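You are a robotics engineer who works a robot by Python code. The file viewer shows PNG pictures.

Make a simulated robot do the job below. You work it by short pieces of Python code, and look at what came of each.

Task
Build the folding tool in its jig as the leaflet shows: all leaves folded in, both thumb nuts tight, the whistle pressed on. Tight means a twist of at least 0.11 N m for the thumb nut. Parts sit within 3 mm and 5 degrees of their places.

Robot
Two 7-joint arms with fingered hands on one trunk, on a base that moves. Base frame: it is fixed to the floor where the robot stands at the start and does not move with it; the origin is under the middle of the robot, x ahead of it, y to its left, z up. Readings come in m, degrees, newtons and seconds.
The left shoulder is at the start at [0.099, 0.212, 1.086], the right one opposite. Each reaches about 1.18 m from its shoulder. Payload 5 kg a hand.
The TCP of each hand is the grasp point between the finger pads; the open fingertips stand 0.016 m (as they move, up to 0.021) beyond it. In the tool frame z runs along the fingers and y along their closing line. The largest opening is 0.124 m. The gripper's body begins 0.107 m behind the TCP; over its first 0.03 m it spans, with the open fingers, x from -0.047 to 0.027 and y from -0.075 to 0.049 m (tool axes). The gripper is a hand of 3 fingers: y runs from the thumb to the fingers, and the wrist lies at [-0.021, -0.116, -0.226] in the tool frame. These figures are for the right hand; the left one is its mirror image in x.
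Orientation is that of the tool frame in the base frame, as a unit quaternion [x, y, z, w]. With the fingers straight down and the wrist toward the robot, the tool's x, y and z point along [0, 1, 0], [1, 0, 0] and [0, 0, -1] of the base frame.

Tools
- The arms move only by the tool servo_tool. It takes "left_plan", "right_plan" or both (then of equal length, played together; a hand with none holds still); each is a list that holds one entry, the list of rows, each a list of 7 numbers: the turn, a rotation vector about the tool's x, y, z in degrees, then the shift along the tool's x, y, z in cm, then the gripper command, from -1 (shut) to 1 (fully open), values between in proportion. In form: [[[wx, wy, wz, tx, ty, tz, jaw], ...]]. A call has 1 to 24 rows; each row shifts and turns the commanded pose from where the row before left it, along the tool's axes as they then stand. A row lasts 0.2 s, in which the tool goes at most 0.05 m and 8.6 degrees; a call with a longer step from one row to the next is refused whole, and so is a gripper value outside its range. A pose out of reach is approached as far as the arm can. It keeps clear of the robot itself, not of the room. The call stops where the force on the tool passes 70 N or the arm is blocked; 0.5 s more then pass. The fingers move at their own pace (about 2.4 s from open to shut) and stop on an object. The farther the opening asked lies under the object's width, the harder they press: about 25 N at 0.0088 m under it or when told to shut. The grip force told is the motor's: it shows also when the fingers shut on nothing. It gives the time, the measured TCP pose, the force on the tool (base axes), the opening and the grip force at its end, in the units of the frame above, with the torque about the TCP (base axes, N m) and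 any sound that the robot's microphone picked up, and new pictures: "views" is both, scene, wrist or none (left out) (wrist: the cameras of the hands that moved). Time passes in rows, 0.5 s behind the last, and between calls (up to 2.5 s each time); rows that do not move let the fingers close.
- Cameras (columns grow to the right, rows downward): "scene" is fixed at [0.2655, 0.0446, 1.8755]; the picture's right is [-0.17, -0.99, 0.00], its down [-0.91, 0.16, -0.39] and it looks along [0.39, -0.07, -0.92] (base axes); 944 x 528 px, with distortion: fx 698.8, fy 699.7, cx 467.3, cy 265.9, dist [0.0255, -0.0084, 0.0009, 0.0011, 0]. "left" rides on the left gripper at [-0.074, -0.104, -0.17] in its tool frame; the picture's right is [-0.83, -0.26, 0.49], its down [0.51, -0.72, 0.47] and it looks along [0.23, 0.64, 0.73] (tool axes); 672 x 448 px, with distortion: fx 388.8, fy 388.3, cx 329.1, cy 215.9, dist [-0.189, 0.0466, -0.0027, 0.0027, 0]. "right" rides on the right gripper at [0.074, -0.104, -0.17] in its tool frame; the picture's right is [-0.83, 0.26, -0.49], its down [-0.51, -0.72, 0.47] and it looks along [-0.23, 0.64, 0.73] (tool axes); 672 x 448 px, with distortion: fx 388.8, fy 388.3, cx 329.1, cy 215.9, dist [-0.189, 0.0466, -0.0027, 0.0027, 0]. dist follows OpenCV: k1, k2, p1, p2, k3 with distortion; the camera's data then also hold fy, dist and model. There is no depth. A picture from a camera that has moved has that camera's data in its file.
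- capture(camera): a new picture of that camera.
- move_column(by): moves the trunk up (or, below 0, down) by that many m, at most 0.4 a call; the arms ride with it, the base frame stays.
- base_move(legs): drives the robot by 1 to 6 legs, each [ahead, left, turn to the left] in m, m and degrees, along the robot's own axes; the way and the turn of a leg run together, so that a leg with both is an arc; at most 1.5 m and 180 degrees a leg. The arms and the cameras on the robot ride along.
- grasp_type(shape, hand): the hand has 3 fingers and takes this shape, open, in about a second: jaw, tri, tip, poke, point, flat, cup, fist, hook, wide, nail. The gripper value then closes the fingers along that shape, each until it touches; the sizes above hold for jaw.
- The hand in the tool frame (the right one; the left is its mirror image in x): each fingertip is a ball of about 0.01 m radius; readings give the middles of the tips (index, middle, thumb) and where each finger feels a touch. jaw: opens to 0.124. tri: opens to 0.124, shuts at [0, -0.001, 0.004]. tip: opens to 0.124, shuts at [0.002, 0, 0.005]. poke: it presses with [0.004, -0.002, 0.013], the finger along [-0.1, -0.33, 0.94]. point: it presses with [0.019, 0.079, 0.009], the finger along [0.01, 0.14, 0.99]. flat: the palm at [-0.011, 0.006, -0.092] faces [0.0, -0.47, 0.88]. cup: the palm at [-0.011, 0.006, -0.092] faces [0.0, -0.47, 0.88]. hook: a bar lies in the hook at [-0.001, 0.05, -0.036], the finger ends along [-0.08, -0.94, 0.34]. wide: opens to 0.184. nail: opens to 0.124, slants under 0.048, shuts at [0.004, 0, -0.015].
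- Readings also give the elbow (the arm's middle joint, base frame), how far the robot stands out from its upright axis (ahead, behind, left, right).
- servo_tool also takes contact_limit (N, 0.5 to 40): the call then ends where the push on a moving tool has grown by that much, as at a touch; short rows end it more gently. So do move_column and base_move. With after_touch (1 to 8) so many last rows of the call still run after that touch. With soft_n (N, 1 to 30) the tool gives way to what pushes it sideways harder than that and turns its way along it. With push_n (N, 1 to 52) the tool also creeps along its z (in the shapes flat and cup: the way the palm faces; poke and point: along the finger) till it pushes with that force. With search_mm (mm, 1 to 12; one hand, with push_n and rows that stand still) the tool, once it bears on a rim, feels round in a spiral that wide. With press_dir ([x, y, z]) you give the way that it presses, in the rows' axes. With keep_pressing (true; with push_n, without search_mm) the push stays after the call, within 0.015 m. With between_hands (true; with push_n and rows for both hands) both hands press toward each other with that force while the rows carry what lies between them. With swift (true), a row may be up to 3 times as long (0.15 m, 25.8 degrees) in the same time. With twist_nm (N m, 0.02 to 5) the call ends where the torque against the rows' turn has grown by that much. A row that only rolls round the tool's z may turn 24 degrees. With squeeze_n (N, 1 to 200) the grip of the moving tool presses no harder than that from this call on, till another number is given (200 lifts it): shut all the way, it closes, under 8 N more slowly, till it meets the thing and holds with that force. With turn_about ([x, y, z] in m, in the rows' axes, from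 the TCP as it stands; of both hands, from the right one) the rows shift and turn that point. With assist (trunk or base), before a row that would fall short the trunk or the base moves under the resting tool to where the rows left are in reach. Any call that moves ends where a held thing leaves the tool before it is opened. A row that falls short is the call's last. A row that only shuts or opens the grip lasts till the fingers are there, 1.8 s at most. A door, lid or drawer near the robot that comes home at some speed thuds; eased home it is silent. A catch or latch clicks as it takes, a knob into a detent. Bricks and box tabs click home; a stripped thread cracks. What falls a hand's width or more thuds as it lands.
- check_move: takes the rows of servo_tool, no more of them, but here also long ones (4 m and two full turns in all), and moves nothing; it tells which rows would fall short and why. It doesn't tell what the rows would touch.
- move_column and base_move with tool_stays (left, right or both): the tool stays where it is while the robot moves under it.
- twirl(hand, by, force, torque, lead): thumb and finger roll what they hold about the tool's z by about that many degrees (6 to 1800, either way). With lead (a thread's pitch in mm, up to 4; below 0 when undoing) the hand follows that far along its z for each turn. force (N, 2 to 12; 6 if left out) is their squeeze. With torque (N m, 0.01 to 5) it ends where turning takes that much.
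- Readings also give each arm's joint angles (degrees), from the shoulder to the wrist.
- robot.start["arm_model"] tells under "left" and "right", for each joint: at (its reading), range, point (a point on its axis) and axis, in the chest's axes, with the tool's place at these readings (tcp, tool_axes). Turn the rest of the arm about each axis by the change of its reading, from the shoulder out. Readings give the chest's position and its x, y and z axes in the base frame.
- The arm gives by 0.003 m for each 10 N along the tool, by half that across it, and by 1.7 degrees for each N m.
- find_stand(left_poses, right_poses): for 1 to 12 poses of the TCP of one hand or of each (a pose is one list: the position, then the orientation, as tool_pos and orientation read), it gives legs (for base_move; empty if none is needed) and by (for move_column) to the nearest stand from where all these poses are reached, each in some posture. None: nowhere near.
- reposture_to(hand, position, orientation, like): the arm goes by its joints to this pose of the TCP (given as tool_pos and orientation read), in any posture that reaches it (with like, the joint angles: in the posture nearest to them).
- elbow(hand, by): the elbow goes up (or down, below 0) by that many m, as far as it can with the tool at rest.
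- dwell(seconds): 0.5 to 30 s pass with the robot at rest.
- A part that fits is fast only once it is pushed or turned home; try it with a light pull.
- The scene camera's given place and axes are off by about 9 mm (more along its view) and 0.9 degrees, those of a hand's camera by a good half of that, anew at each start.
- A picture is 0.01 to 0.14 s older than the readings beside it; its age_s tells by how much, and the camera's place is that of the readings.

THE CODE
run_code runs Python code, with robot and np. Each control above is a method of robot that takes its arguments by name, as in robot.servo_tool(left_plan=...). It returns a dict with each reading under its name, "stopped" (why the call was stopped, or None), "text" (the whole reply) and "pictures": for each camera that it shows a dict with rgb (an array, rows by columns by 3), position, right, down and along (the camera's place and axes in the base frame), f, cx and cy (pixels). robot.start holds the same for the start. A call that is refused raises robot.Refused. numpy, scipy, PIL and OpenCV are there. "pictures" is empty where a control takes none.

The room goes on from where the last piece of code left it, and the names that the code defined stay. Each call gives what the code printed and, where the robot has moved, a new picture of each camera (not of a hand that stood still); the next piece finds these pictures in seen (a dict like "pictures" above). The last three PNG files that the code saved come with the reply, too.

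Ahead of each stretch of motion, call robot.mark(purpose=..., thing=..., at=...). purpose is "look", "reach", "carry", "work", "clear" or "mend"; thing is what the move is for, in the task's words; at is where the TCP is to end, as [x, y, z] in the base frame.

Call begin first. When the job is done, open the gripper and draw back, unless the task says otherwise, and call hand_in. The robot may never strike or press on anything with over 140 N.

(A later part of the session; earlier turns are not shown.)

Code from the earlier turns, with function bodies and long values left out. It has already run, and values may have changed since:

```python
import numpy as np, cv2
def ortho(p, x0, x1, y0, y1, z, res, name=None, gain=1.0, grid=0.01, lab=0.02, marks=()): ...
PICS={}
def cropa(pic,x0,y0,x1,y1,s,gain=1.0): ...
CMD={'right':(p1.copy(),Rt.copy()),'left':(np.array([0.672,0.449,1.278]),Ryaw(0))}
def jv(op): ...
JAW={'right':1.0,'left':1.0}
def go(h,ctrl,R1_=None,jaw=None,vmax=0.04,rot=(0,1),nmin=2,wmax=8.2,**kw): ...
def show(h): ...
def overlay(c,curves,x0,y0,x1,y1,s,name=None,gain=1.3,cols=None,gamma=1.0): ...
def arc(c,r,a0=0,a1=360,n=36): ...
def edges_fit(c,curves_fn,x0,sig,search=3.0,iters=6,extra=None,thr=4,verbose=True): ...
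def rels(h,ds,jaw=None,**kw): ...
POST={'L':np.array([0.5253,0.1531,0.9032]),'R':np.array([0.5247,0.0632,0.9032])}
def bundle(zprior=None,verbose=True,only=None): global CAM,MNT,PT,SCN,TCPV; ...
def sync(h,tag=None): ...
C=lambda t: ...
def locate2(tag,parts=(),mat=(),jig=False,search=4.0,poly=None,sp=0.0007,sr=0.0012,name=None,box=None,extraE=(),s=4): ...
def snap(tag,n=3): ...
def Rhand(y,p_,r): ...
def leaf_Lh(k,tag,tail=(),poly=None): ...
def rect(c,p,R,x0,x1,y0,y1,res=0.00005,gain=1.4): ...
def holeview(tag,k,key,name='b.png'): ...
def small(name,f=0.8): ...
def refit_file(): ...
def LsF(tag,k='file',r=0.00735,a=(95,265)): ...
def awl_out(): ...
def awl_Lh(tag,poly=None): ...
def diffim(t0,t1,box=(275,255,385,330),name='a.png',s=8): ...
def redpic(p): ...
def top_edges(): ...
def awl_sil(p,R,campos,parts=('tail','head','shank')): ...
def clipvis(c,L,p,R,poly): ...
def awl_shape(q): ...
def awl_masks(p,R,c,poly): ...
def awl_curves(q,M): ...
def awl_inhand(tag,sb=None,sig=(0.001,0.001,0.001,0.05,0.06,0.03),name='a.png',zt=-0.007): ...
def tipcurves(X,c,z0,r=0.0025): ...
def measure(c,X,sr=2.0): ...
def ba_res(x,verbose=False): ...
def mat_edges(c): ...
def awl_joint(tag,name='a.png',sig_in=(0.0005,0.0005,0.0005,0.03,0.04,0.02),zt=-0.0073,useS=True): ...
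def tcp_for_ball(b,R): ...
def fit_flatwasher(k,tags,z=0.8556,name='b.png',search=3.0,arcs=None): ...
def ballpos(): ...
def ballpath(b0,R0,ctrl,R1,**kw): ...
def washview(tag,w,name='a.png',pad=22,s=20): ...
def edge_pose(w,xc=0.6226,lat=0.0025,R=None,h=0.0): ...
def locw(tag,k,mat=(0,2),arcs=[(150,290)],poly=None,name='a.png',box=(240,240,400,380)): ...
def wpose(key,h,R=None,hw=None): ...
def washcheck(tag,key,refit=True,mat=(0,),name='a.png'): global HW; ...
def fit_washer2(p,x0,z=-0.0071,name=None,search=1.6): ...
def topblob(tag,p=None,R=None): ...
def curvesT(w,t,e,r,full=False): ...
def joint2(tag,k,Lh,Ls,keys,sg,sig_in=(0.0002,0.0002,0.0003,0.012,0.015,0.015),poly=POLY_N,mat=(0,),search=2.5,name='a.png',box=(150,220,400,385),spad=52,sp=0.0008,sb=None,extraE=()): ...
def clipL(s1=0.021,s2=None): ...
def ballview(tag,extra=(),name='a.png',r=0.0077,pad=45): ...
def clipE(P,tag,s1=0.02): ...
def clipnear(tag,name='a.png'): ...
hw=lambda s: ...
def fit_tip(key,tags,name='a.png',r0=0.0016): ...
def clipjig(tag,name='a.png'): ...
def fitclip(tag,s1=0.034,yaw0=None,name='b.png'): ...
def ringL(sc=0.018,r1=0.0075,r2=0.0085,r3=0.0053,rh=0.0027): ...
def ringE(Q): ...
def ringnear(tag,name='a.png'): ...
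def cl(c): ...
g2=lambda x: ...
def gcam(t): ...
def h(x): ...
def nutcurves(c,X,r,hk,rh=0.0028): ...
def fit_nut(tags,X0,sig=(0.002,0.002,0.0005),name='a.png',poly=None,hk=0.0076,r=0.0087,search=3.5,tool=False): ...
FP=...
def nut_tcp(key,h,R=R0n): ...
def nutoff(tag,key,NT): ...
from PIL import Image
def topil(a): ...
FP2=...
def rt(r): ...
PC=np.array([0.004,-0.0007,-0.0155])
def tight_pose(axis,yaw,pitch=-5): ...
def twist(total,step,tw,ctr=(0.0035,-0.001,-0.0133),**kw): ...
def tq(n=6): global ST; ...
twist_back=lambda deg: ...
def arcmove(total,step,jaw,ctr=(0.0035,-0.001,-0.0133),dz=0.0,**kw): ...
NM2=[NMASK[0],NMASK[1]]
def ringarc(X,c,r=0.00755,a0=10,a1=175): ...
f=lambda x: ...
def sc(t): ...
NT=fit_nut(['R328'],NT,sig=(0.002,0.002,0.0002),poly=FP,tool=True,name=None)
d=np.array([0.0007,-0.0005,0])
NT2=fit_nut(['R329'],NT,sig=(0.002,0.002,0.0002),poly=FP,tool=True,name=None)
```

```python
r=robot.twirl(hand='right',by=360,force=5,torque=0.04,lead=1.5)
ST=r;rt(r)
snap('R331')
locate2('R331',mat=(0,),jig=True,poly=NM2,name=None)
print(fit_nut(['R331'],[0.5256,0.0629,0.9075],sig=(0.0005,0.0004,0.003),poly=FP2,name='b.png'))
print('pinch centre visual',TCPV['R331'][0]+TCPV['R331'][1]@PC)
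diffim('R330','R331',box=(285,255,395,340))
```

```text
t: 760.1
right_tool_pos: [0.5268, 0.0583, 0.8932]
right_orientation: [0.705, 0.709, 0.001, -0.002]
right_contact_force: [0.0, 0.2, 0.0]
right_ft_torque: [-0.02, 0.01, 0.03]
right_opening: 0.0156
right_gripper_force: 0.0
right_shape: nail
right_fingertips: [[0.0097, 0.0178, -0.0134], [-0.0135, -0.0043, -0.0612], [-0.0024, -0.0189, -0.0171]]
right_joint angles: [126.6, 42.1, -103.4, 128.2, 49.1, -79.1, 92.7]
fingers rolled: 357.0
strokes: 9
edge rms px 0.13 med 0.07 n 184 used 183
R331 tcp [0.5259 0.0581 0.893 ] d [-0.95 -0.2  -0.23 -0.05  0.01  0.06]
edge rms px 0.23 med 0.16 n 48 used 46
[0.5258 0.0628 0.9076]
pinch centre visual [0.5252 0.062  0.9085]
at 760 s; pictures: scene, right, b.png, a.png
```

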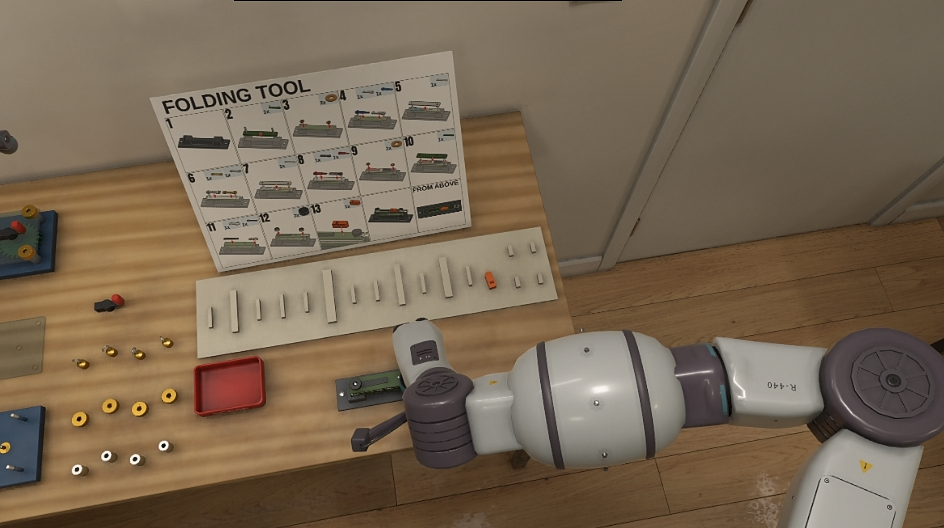

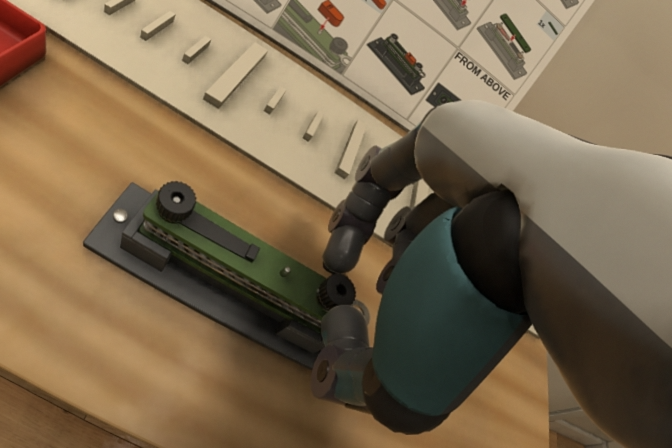

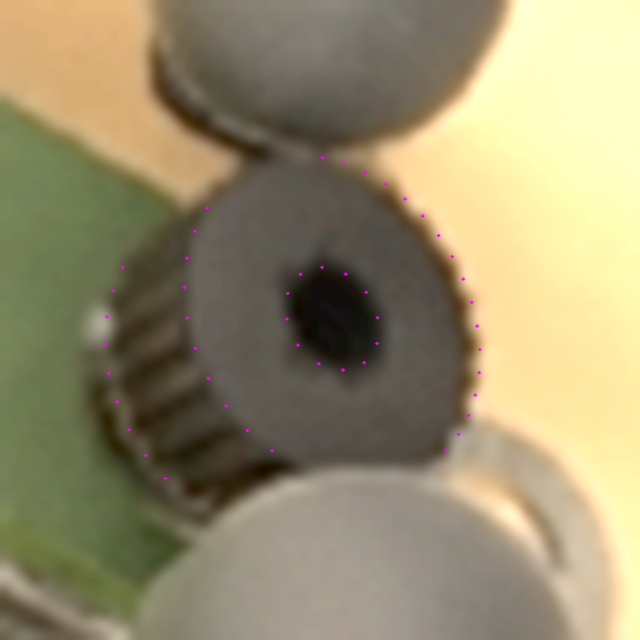

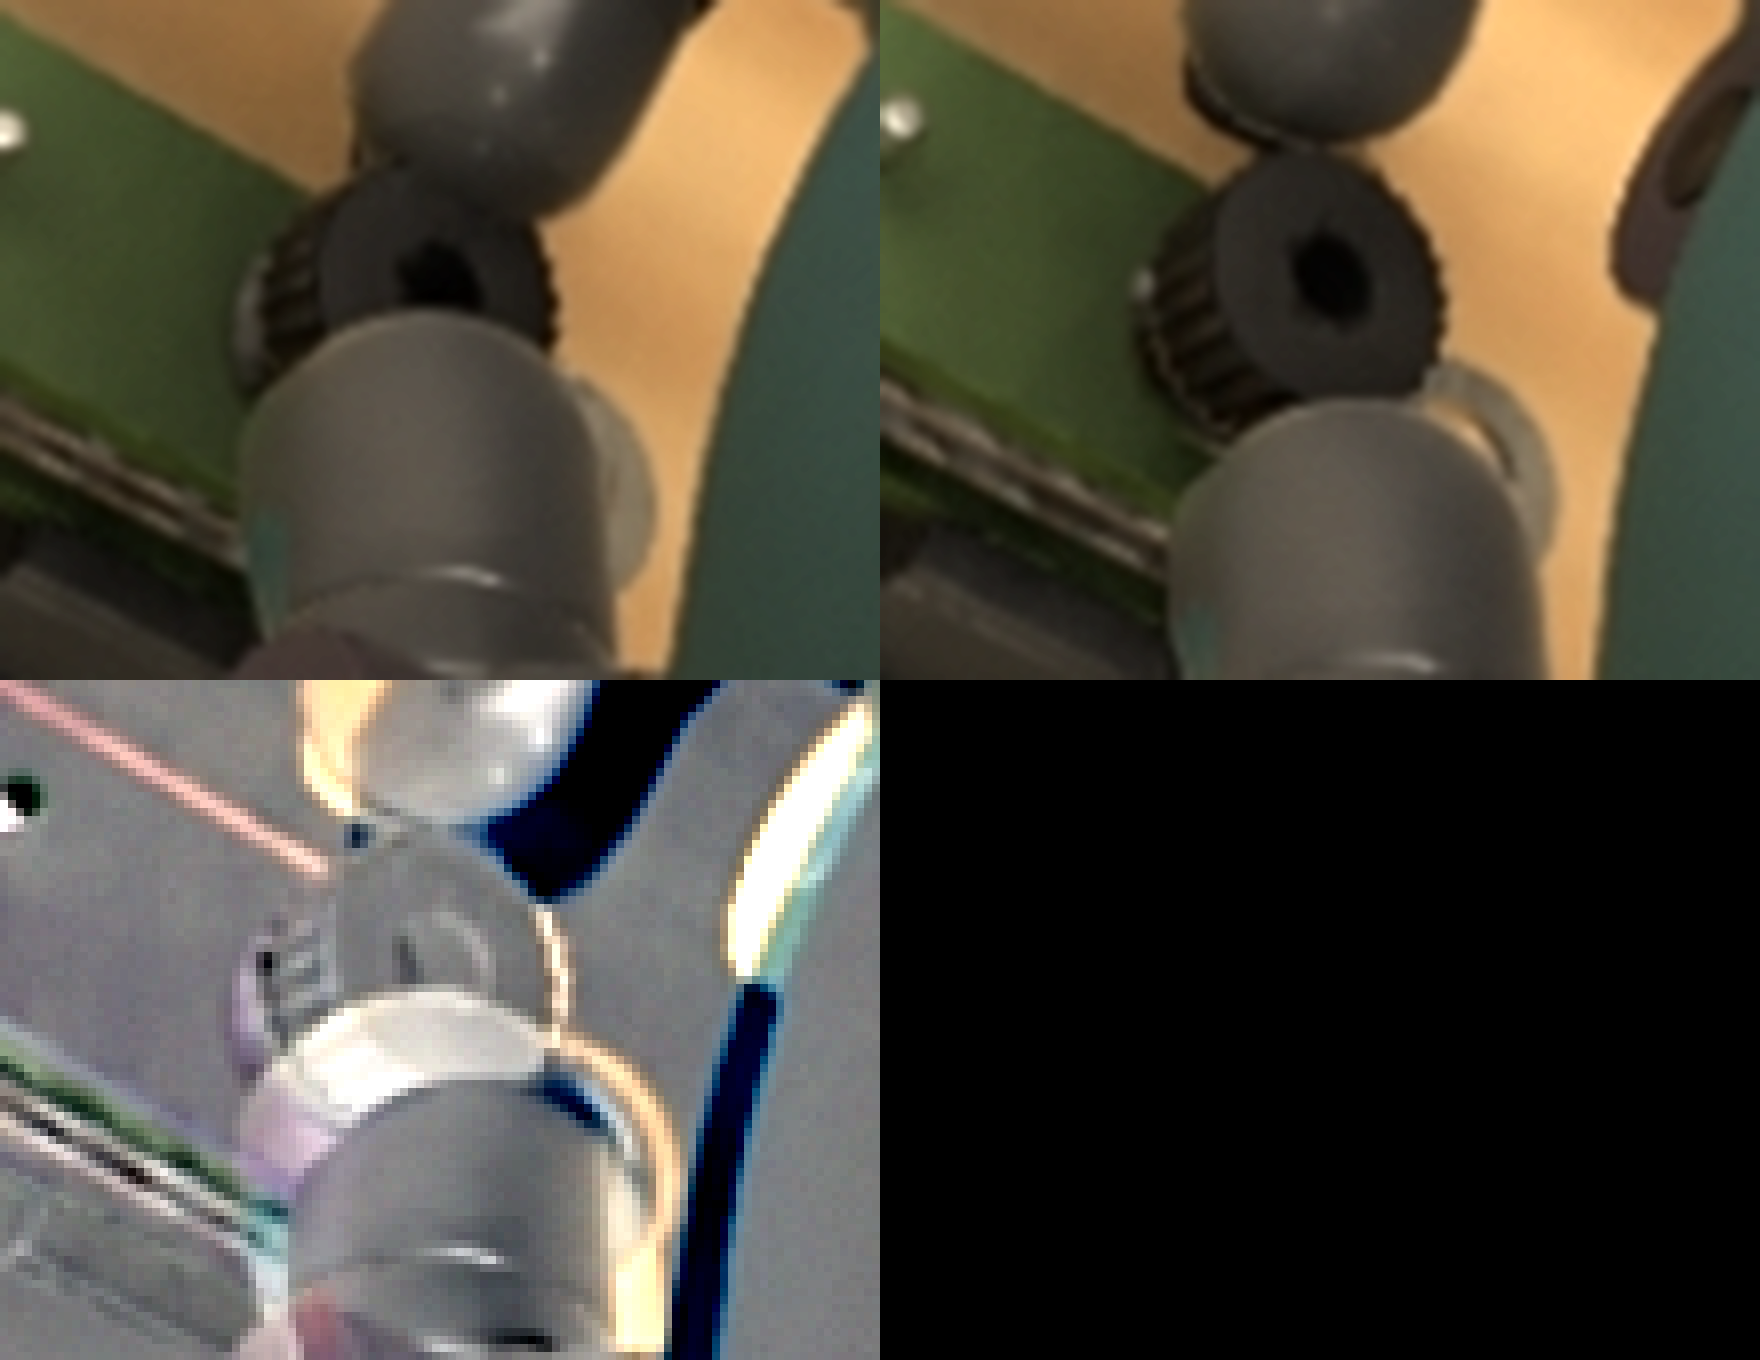

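```python
def ringyaw(tag,a0=-75,a1=20,name='a.png',P=None,box=(310,270,390,345)):
    c=C(tag);P=np.r_[POST['R'][:2],0.8953] if P is None else P
    def f(x):
        a=np.radians(-90+x[0]);X=P+0.0181*np.array([np.cos(a),np.sin(a),0])
        return [[arc(X,0.00855,a0,a1,20)]]
    x=edges_fit([c],f,np.zeros(1),(5.,),search=3)
    if name: Image.fromarray(overlay(c,f(x)[0],*box,12,gain=1.8)).save(name)
    return -90+x[0]
print(ringyaw('R331',-70,25))
r=robot.twirl(hand='right',by=1000,force=5,torque=0.04,lead=0.75)
ST=r;rt(r)
snap('R332')
locate2('R332',mat=(0,),jig=True,poly=NM2,name=None)
print(fit_nut(['R332'],[0.5256,0.0629,0.9050],sig=(0.0005,0.0004,0.003),poly=FP2,name='b.png'))
print(ringyaw('R332',-70,25,name='c.png'))
```

```text
edge rms px 0.11 med 0.06 n 20 used 19
-92.61056955582907
t: 809.7
right_tool_pos: [0.5259, 0.0588, 0.8907]
right_orientation: [0.705, 0.709, 0.0, -0.001]
right_contact_force: [-0.3, 0.1, 0.0]
right_mean force: [0.18, -0.16, 0.04]
right_ft_torque: [0.01, 0.0, -0.01]
right_opening: 0.0194
right_gripper_force: 0.0
right_shape: nail
right_fingertips: [[0.0108, 0.02, -0.0151], [-0.0134, -0.0038, -0.059], [-0.0019, -0.0197, -0.0176]]
right_joint angles: [126.3, 42.1, -103.5, 128.2, 48.8, -79.1, 92.8]
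fingers rolled: 997.0
strokes: 24
edge rms px 0.14 med 0.08 n 179 used 179
R332 tcp [0.5257 0.0582 0.8907] d [-0.18 -0.58  0.01  0.02  0.01  0.  ]
edge rms px 0.21 med 0.18 n 48 used 46
[0.5257 0.0627 0.9056]
edge rms px 0.36 med 0.32 n 20 used 20
-92.17274891876619
at 810 s; pictures: scene, right, a.png, b.png, c.png
```

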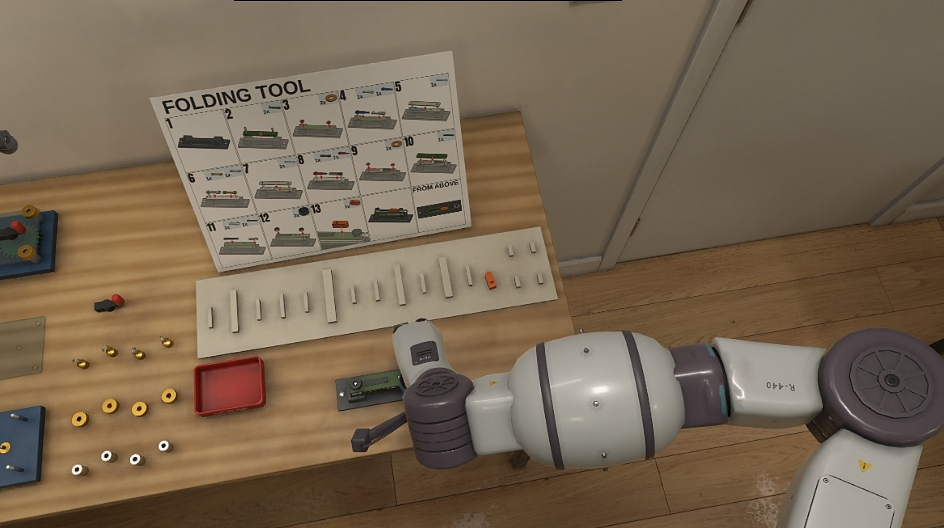

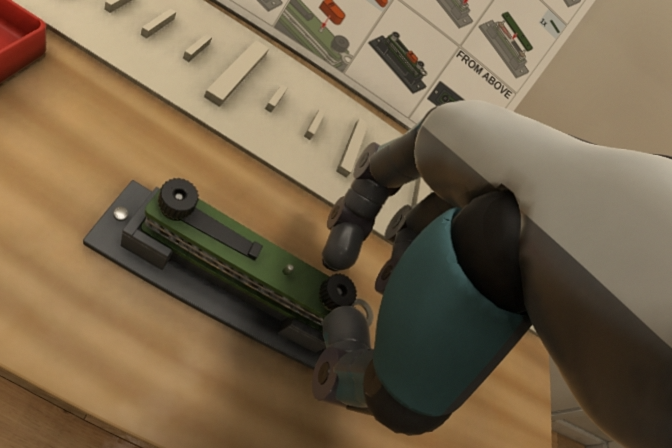

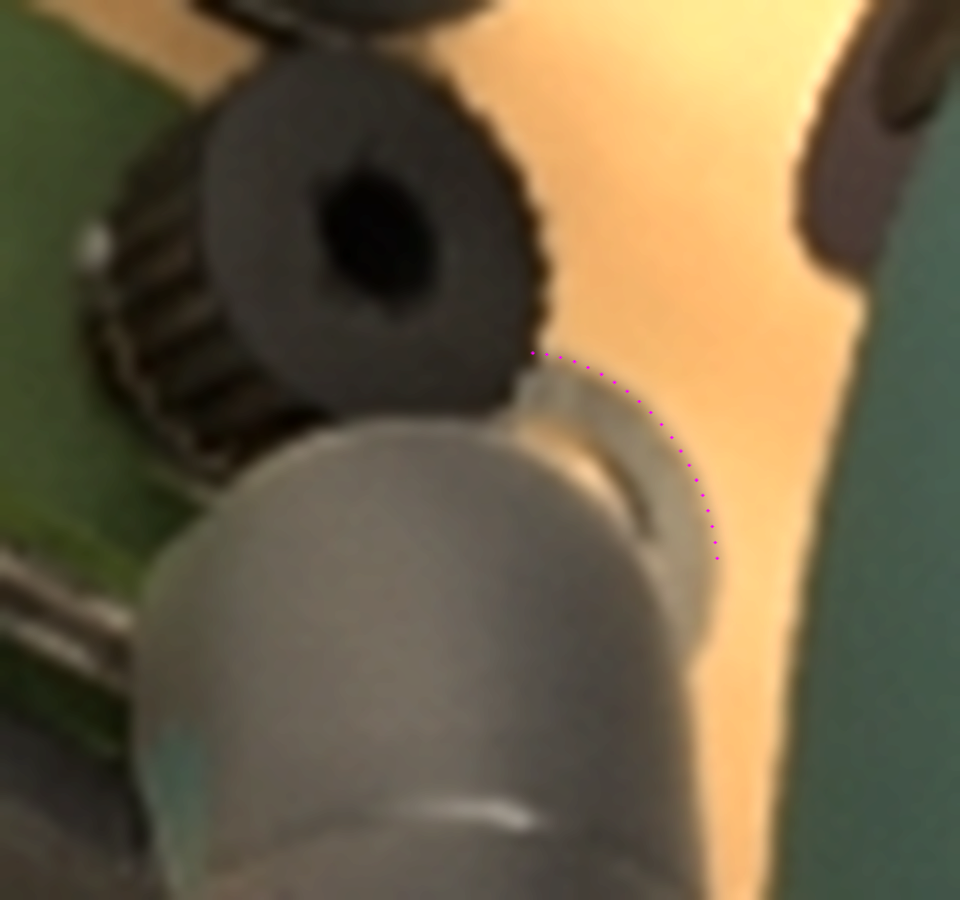

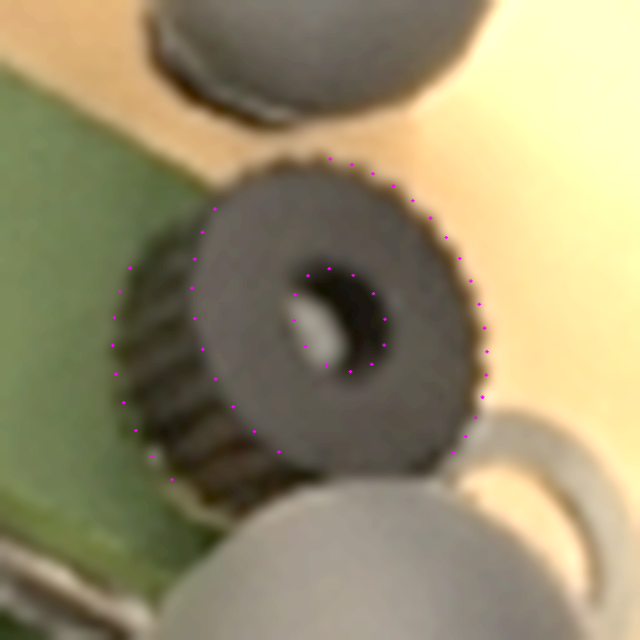

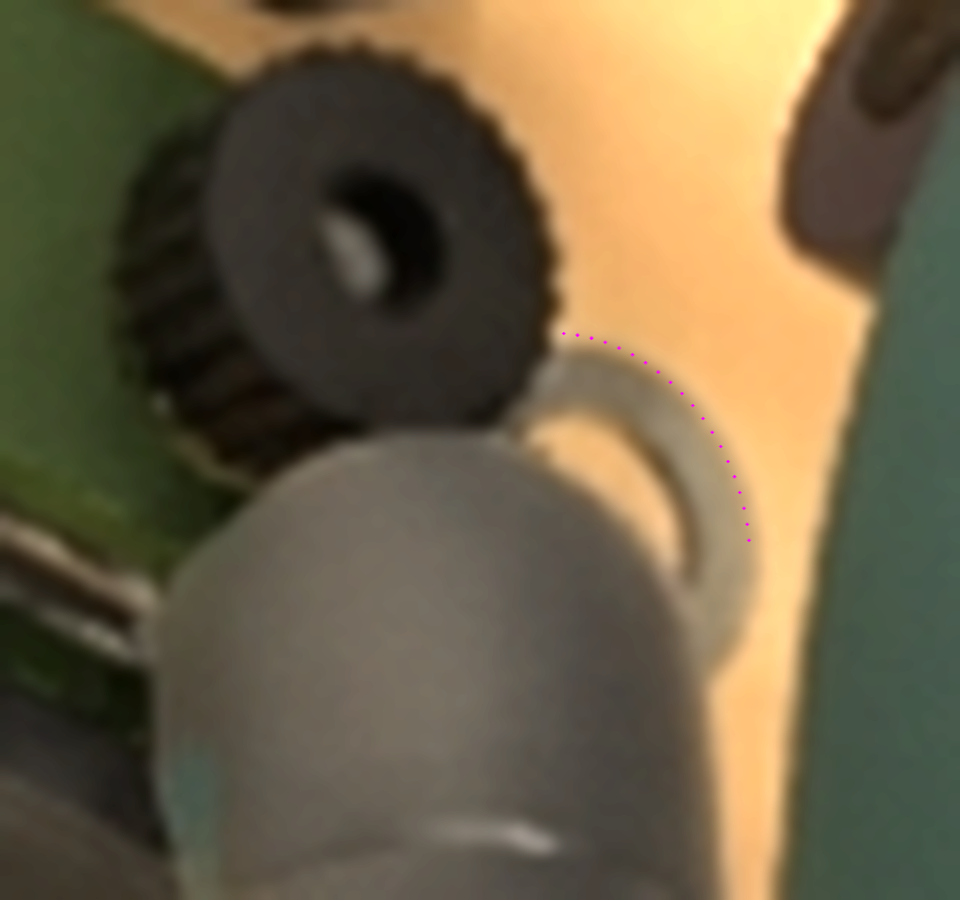

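```python
def loopfit(tag,ao=(-95,25),ai=(-60,60),z=0.8953,name='a.png',box=(310,270,390,345)):
    c=C(tag);X0=np.array([0.5250,0.0445,z])
    f=lambda x:[[arc(X0+x,0.00855,*ao,24),arc(X0+x-[0,0,0.0006],0.0051,*ai,16)]]
    x=edges_fit([c],f,np.zeros(3),(0.002,0.002,0.00002),search=3)
    if name: Image.fromarray(overlay(c,f(x)[0],*box,12,gain=1.8)).save(name)
    X=X0+x;d=X[:2]-POST['R'][:2];print(tag,X,'dist',np.linalg.norm(d),'yaw',np.degrees(np.arctan2(d[1],d[0])));return X
loopfit('R331',ai=(-40,30),name='a.png');loopfit('R332',name='b.png')
loopfit('R332',z=0.8945,name=None)
```

```text
edge rms px 0.21 med 0.17 n 40 used 36
R331 [0.5246 0.0448 0.8953] dist 0.01813643314732424 yaw -93.08349205840786
edge rms px 0.23 med 0.14 n 40 used 40
R332 [0.5247 0.0443 0.8953] dist 0.018589445236649654 yaw -92.7010531319044
edge rms px 0.24 med 0.14 n 40 used 40
R332 [0.5252 0.0439 0.8945] dist 0.019019648385362017 yaw -91.06422155239844
at 810 s; pictures: a.png, b.png
```

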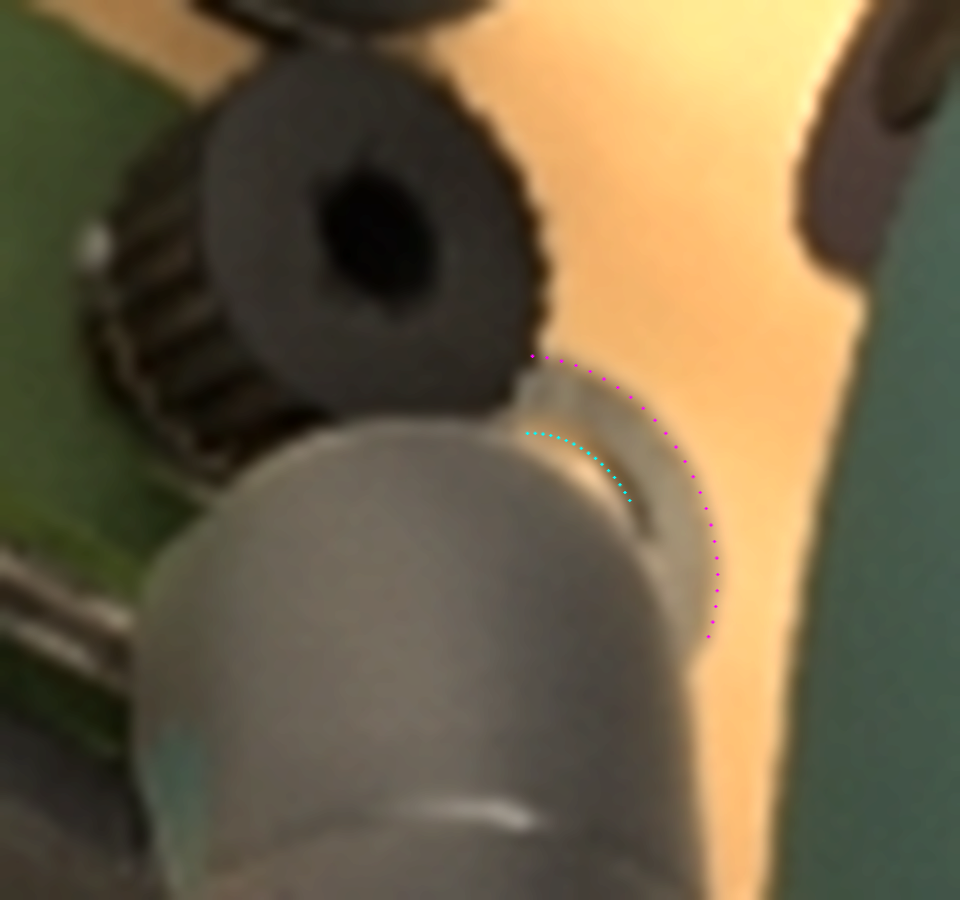

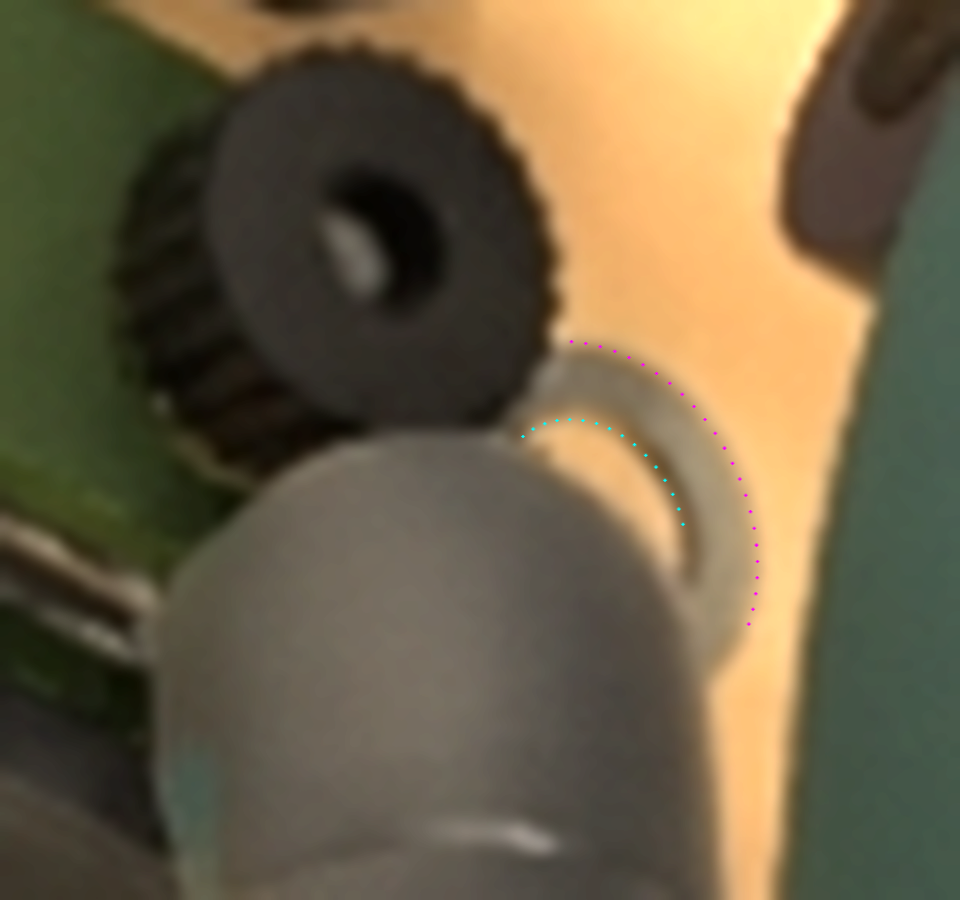

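```python
r=robot.twirl(hand='right',by=800,force=6,torque=0.04,lead=0.1)
ST=r;rt(r)
snap('R333')
locate2('R333',mat=(0,),jig=True,poly=NM2,name=None)
print(fit_nut(['R333'],[0.5256,0.0629,0.9043],sig=(0.0005,0.0004,0.003),poly=FP2,name='b.png'))
loopfit('R333',name='a.png')
```

```text
t: 816.6
right_tool_pos: [0.5259, 0.0587, 0.8908]
right_orientation: [0.705, 0.709, 0.001, -0.002]
right_contact_force: [0.1, 0.1, -0.1]
right_mean force: [-0.3, -0.2, 0.35]
right_ft_torque: [0.01, 0.02, 0.01]
right_opening: 0.0208
right_gripper_force: 0.0
right_shape: nail
right_fingertips: [[0.0048, 0.0195, -0.0154], [-0.0129, -0.0043, -0.0612], [0.0035, -0.0206, -0.017]]
right_joint angles: [126.3, 42.1, -103.5, 128.2, 48.8, -79.1, 92.8]
fingers rolled: 87.0
strokes: 2
stopped: the twist at the wrist rose to the torque asked for
edge rms px 0.14 med 0.08 n 180 used 180
R333 tcp [0.5258 0.0582 0.8906] d [-0.09 -0.55 -0.19 -0.05  0.02  0.06]
edge rms px 0.22 med 0.17 n 51 used 47
[0.5258 0.0628 0.9054]
edge rms px 0.29 med 0.23 n 40 used 38
R333 [0.5244 0.0451 0.8953] dist 0.01781745132802615 yaw -93.96690394952238
at 817 s; pictures: scene, b.png, a.png
```

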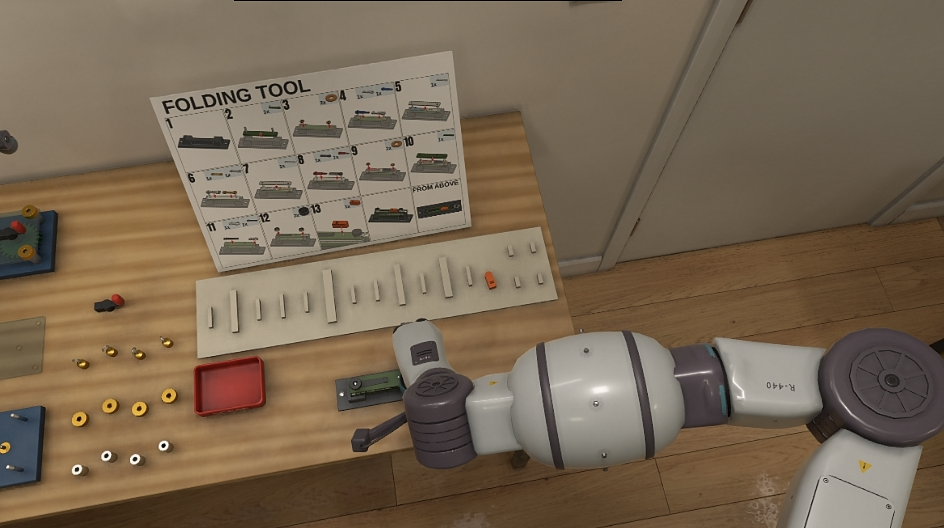

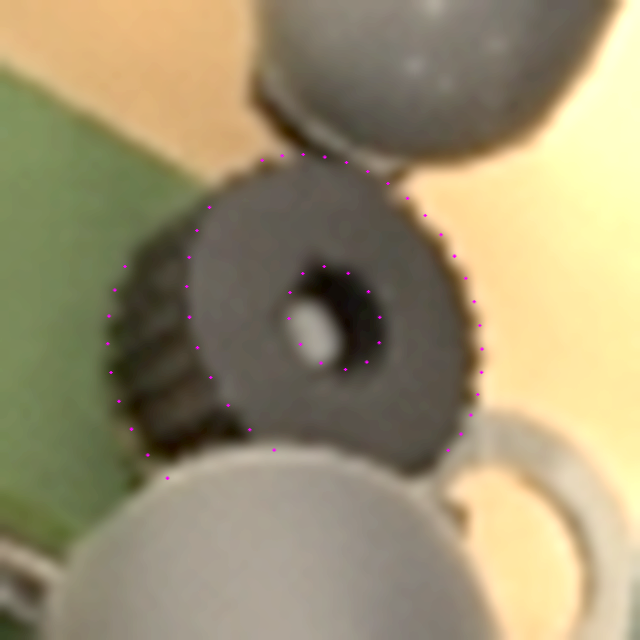

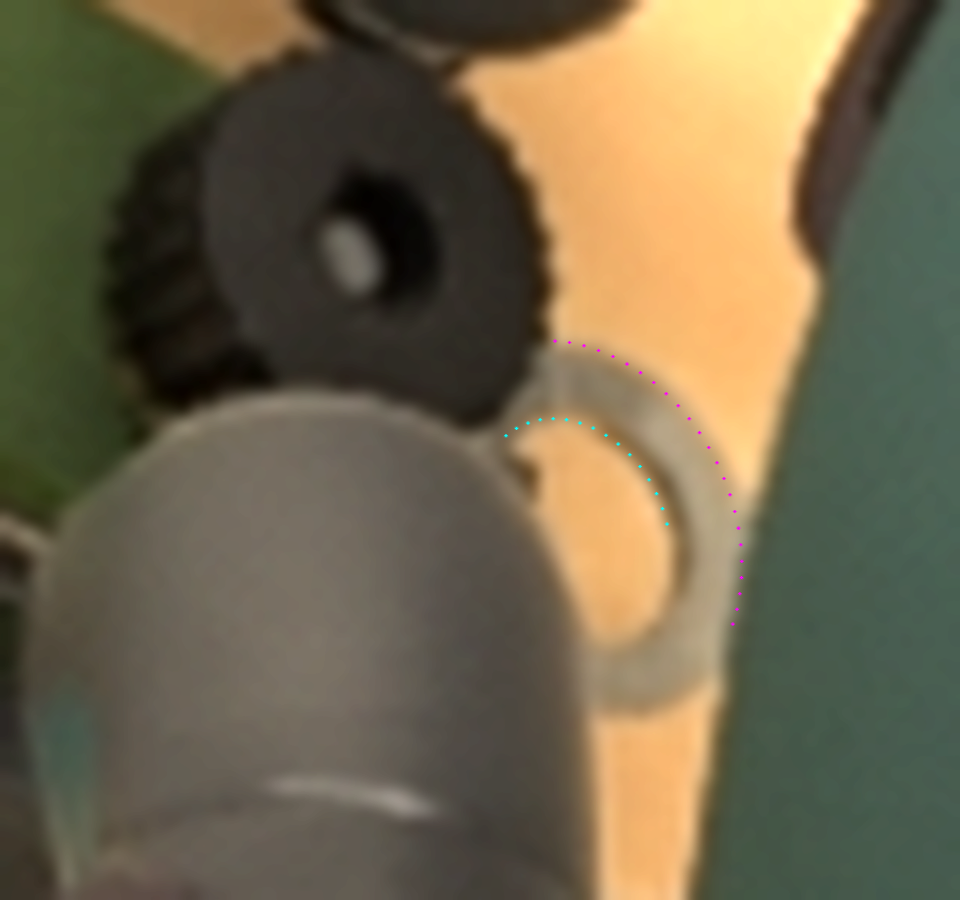

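```python
robot.mark(purpose='reach',thing='thumb nut',at=[0.526,0.061,0.907])
sync('right')
go('right',CMD['right'][0]+[0,0.001,0.040],Rhand(0,-3,0),jaw=jv(0.06),vmax=0.015)
ST=robot.grasp_type(shape='tip',hand='right');JAW['right']=1
show('right');snap('R334')
topil(PICS['R334']['rgb']).resize((1344,896),Image.LANCZOS).save('a.png')
```

```text
t 818.8 right [0.5263 0.0595 0.9305] -cmd mm [ 0.4 -0.2 -0.3] ypr [ 0.16 -2.92  0.16] F [-0.4, -0.1, -0.7] T [0.02, -0.03, -0.01] open 0.1161 grip 0.2
   q [129.7, 42.4, -102.5, 130.1, 49.6, -80.7, 93.5] elbow [0.3416, -0.3972, 1.2201] tips [[-0.0001, 0.0687, 0.0036], [-0.0124, -0.0035, -0.0572], [-0.0007, -0.0714, 0.0032]]
at 819 s; pictures: scene, right, a.png
```

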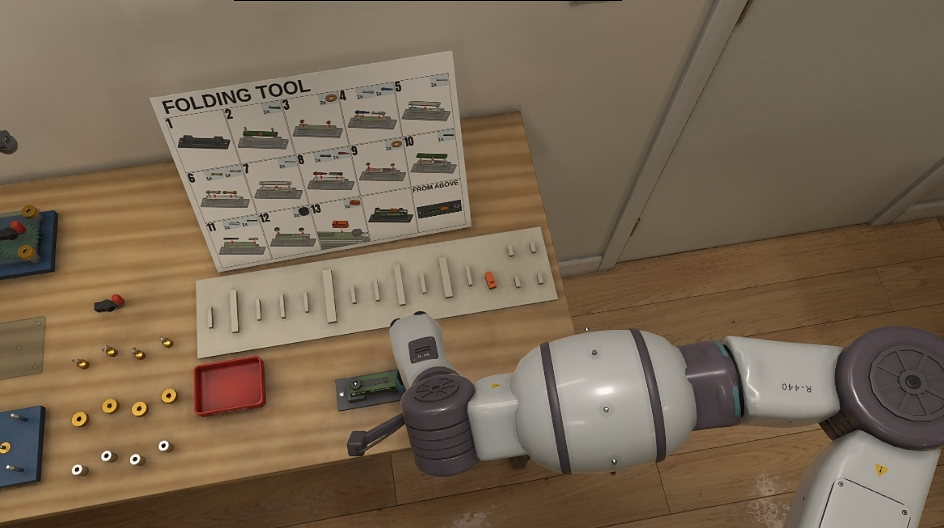

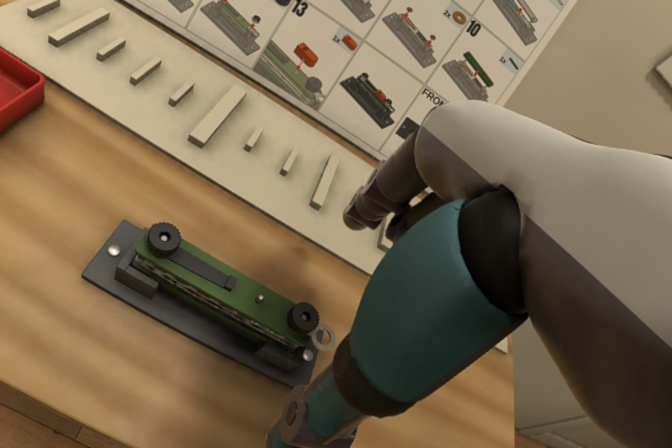

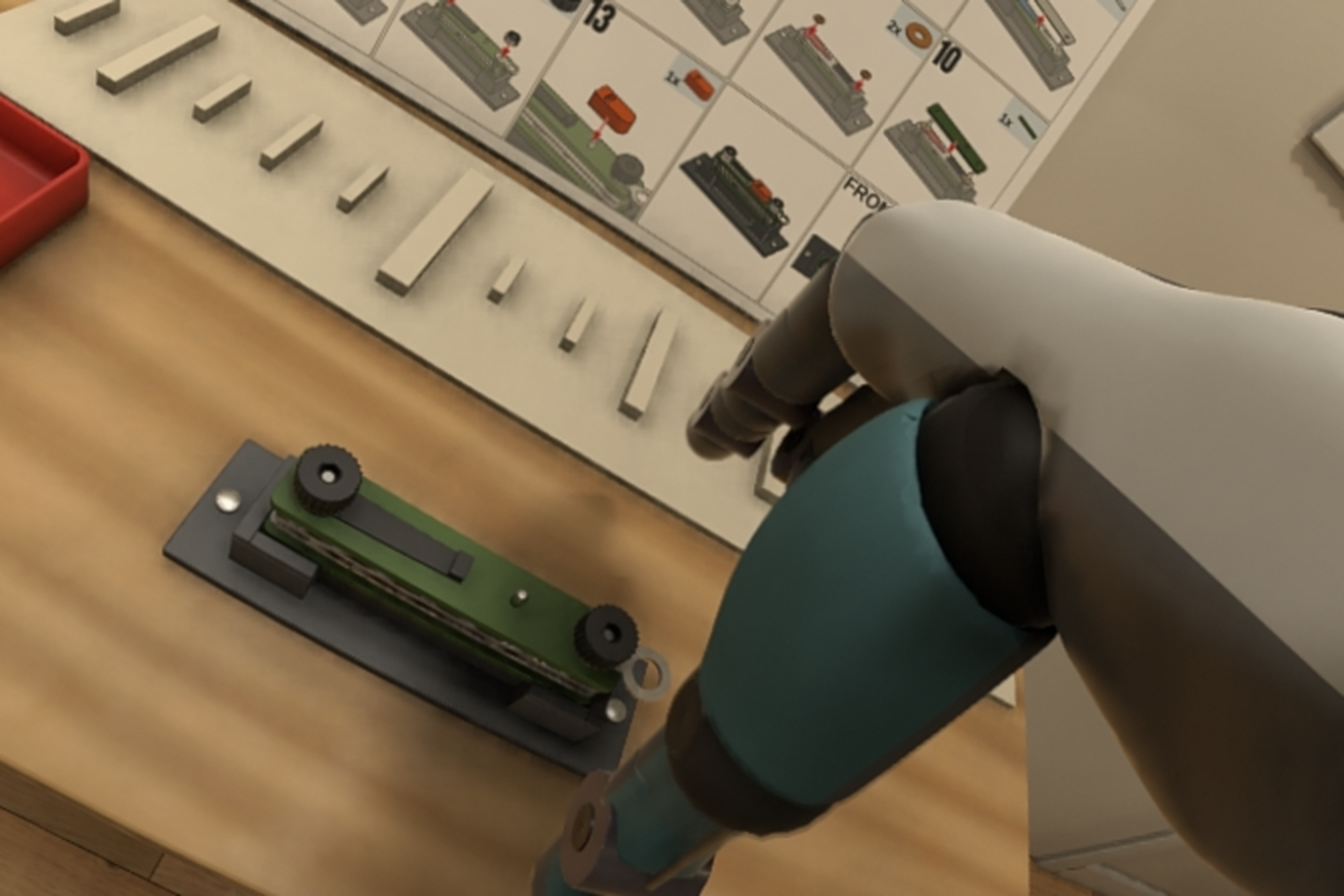

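```python
OPM=[[(335,240),(345,200),(385,160),(420,120),(430,95),(672,95),(672,448),(262,448),(275,410),(300,380),(330,355),(348,320),(360,290),(380,250)]]
locate2('R334',mat=(0,),jig=True,poly=OPM,name=None)
Xa=fit_nut(['R334','R333','R327','R321'],[0.5268,0.1529,0.9043],sig=(0.002,0.002,0.002),poly=None,name='a.png');print('nut a',Xa)
Xb_=fit_nut(['R334'],[0.5256,0.0629,0.9050],sig=(0.002,0.002,0.0001),poly=None,name=None);print('nut b',Xb_)
Xb_=fit_nut(['R334'],[0.5256,0.0629,0.9043],sig=(0.002,0.002,0.0001),poly=None,name=None);print('nut b',Xb_)
loopfit('R334',ao=(-200,20),ai=(-90,80),name='b.png',box=(270,290,350,365))
o=ortho(C('R334'),0.505,0.548,0.028,0.172,0.8948,0.0001,name='c.png',gain=1.8)
```

```text
edge rms px 0.13 med 0.08 n 215 used 213
R334 tcp [0.5264 0.0592 0.9306] d [ 0.07 -0.31  0.07 -0.03 -0.01  0.09]
edge rms px 0.25 med 0.19 n 240 used 212
nut a [0.5266 0.1529 0.9049]
edge rms px 0.18 med 0.15 n 60 used 59
nut b [0.5258 0.0626 0.905 ]
edge rms px 0.18 med 0.15 n 60 used 59
nut b [0.5262 0.0623 0.9043]
edge rms px 0.26 med 0.15 n 40 used 38
R334 [0.5242 0.0444 0.8953] dist 0.018518218581873018 yaw -94.3642288999065
at 819 s; pictures: b.png, c.png
```

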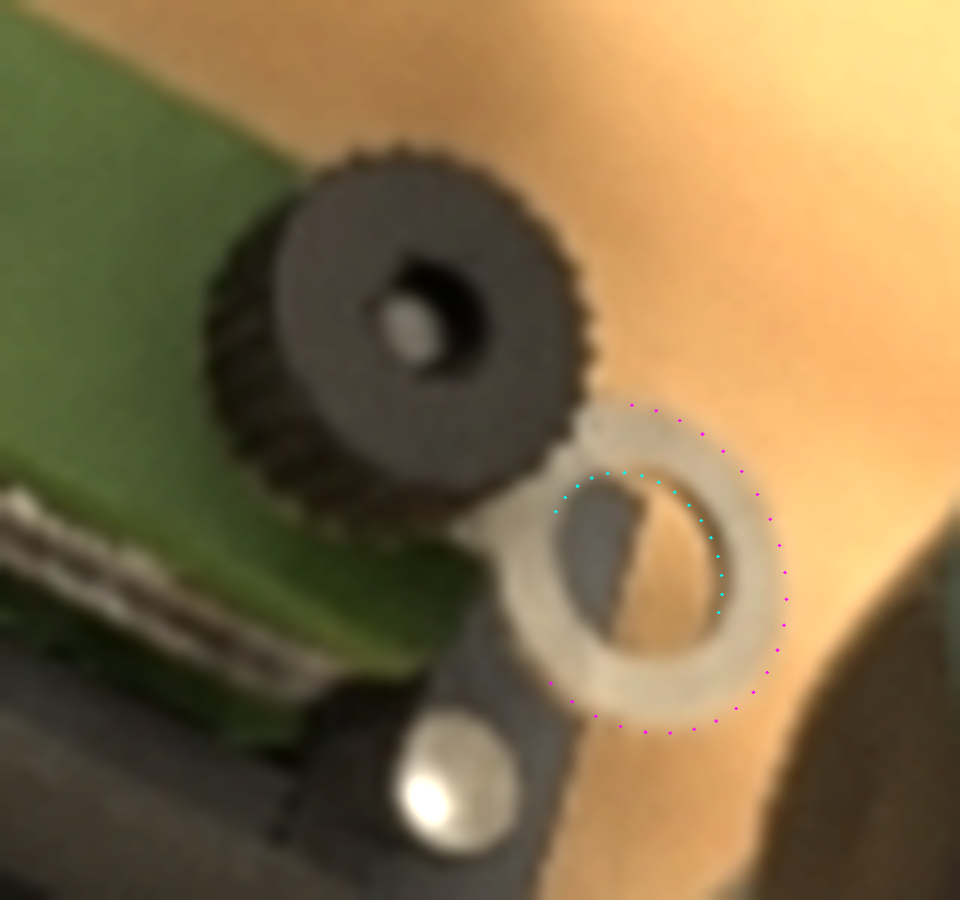

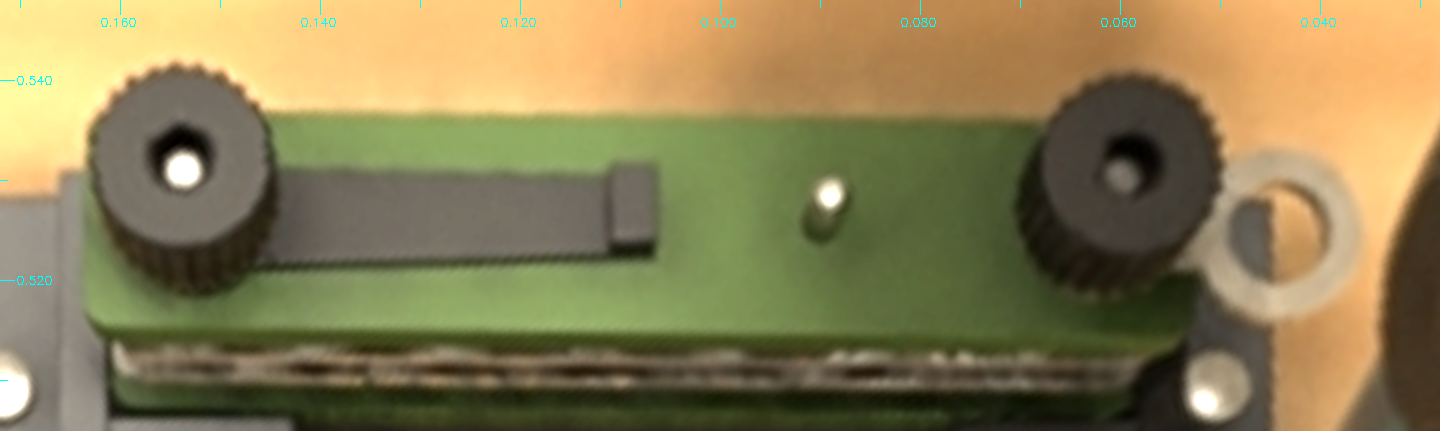

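```python
PCt=np.array([0.002,0.0,0.004])
def tip_pose(axis,yaw,pitch=-3):
    R=Rhand(yaw,pitch,0); return np.array(axis)-R@PCt,R
p,R=tip_pose([0.5259,0.0630,0.9040],8)
sync('right')
robot.mark(purpose='reach',thing='thumb nut',at=list(map(float,p)))
go('right',p,R,jaw=jv(0.028),nmin=10,squeeze_n=24)
show('right');snap('R335')
topil(cropa(PICS['R335'],250,220,410,380,7,gain=1.5)).save('a.png')
```

```text
t 821.5 right [0.5263 0.0607 0.909 ] -cmd mm [ 0.3 -0.3  1. ] ypr [ 7.94 -3.11  0.27] F [0.2, 0.6, -0.6] T [0.0, -0.02, -0.02] open 0.0278 grip 0.1
   q [127.6, 44.3, -103.5, 129.9, 46.7, -74.1, 86.8] elbow [0.3304, -0.4083, 1.2081] tips [[0.0024, 0.0192, 0.0047], [-0.0123, -0.0045, -0.0583], [0.0008, -0.0217, 0.0029]]
    ["right joints allow a turn about the tool's z of: [90.0, -240.0]"]
at 822 s; pictures: scene, right, a.png
```

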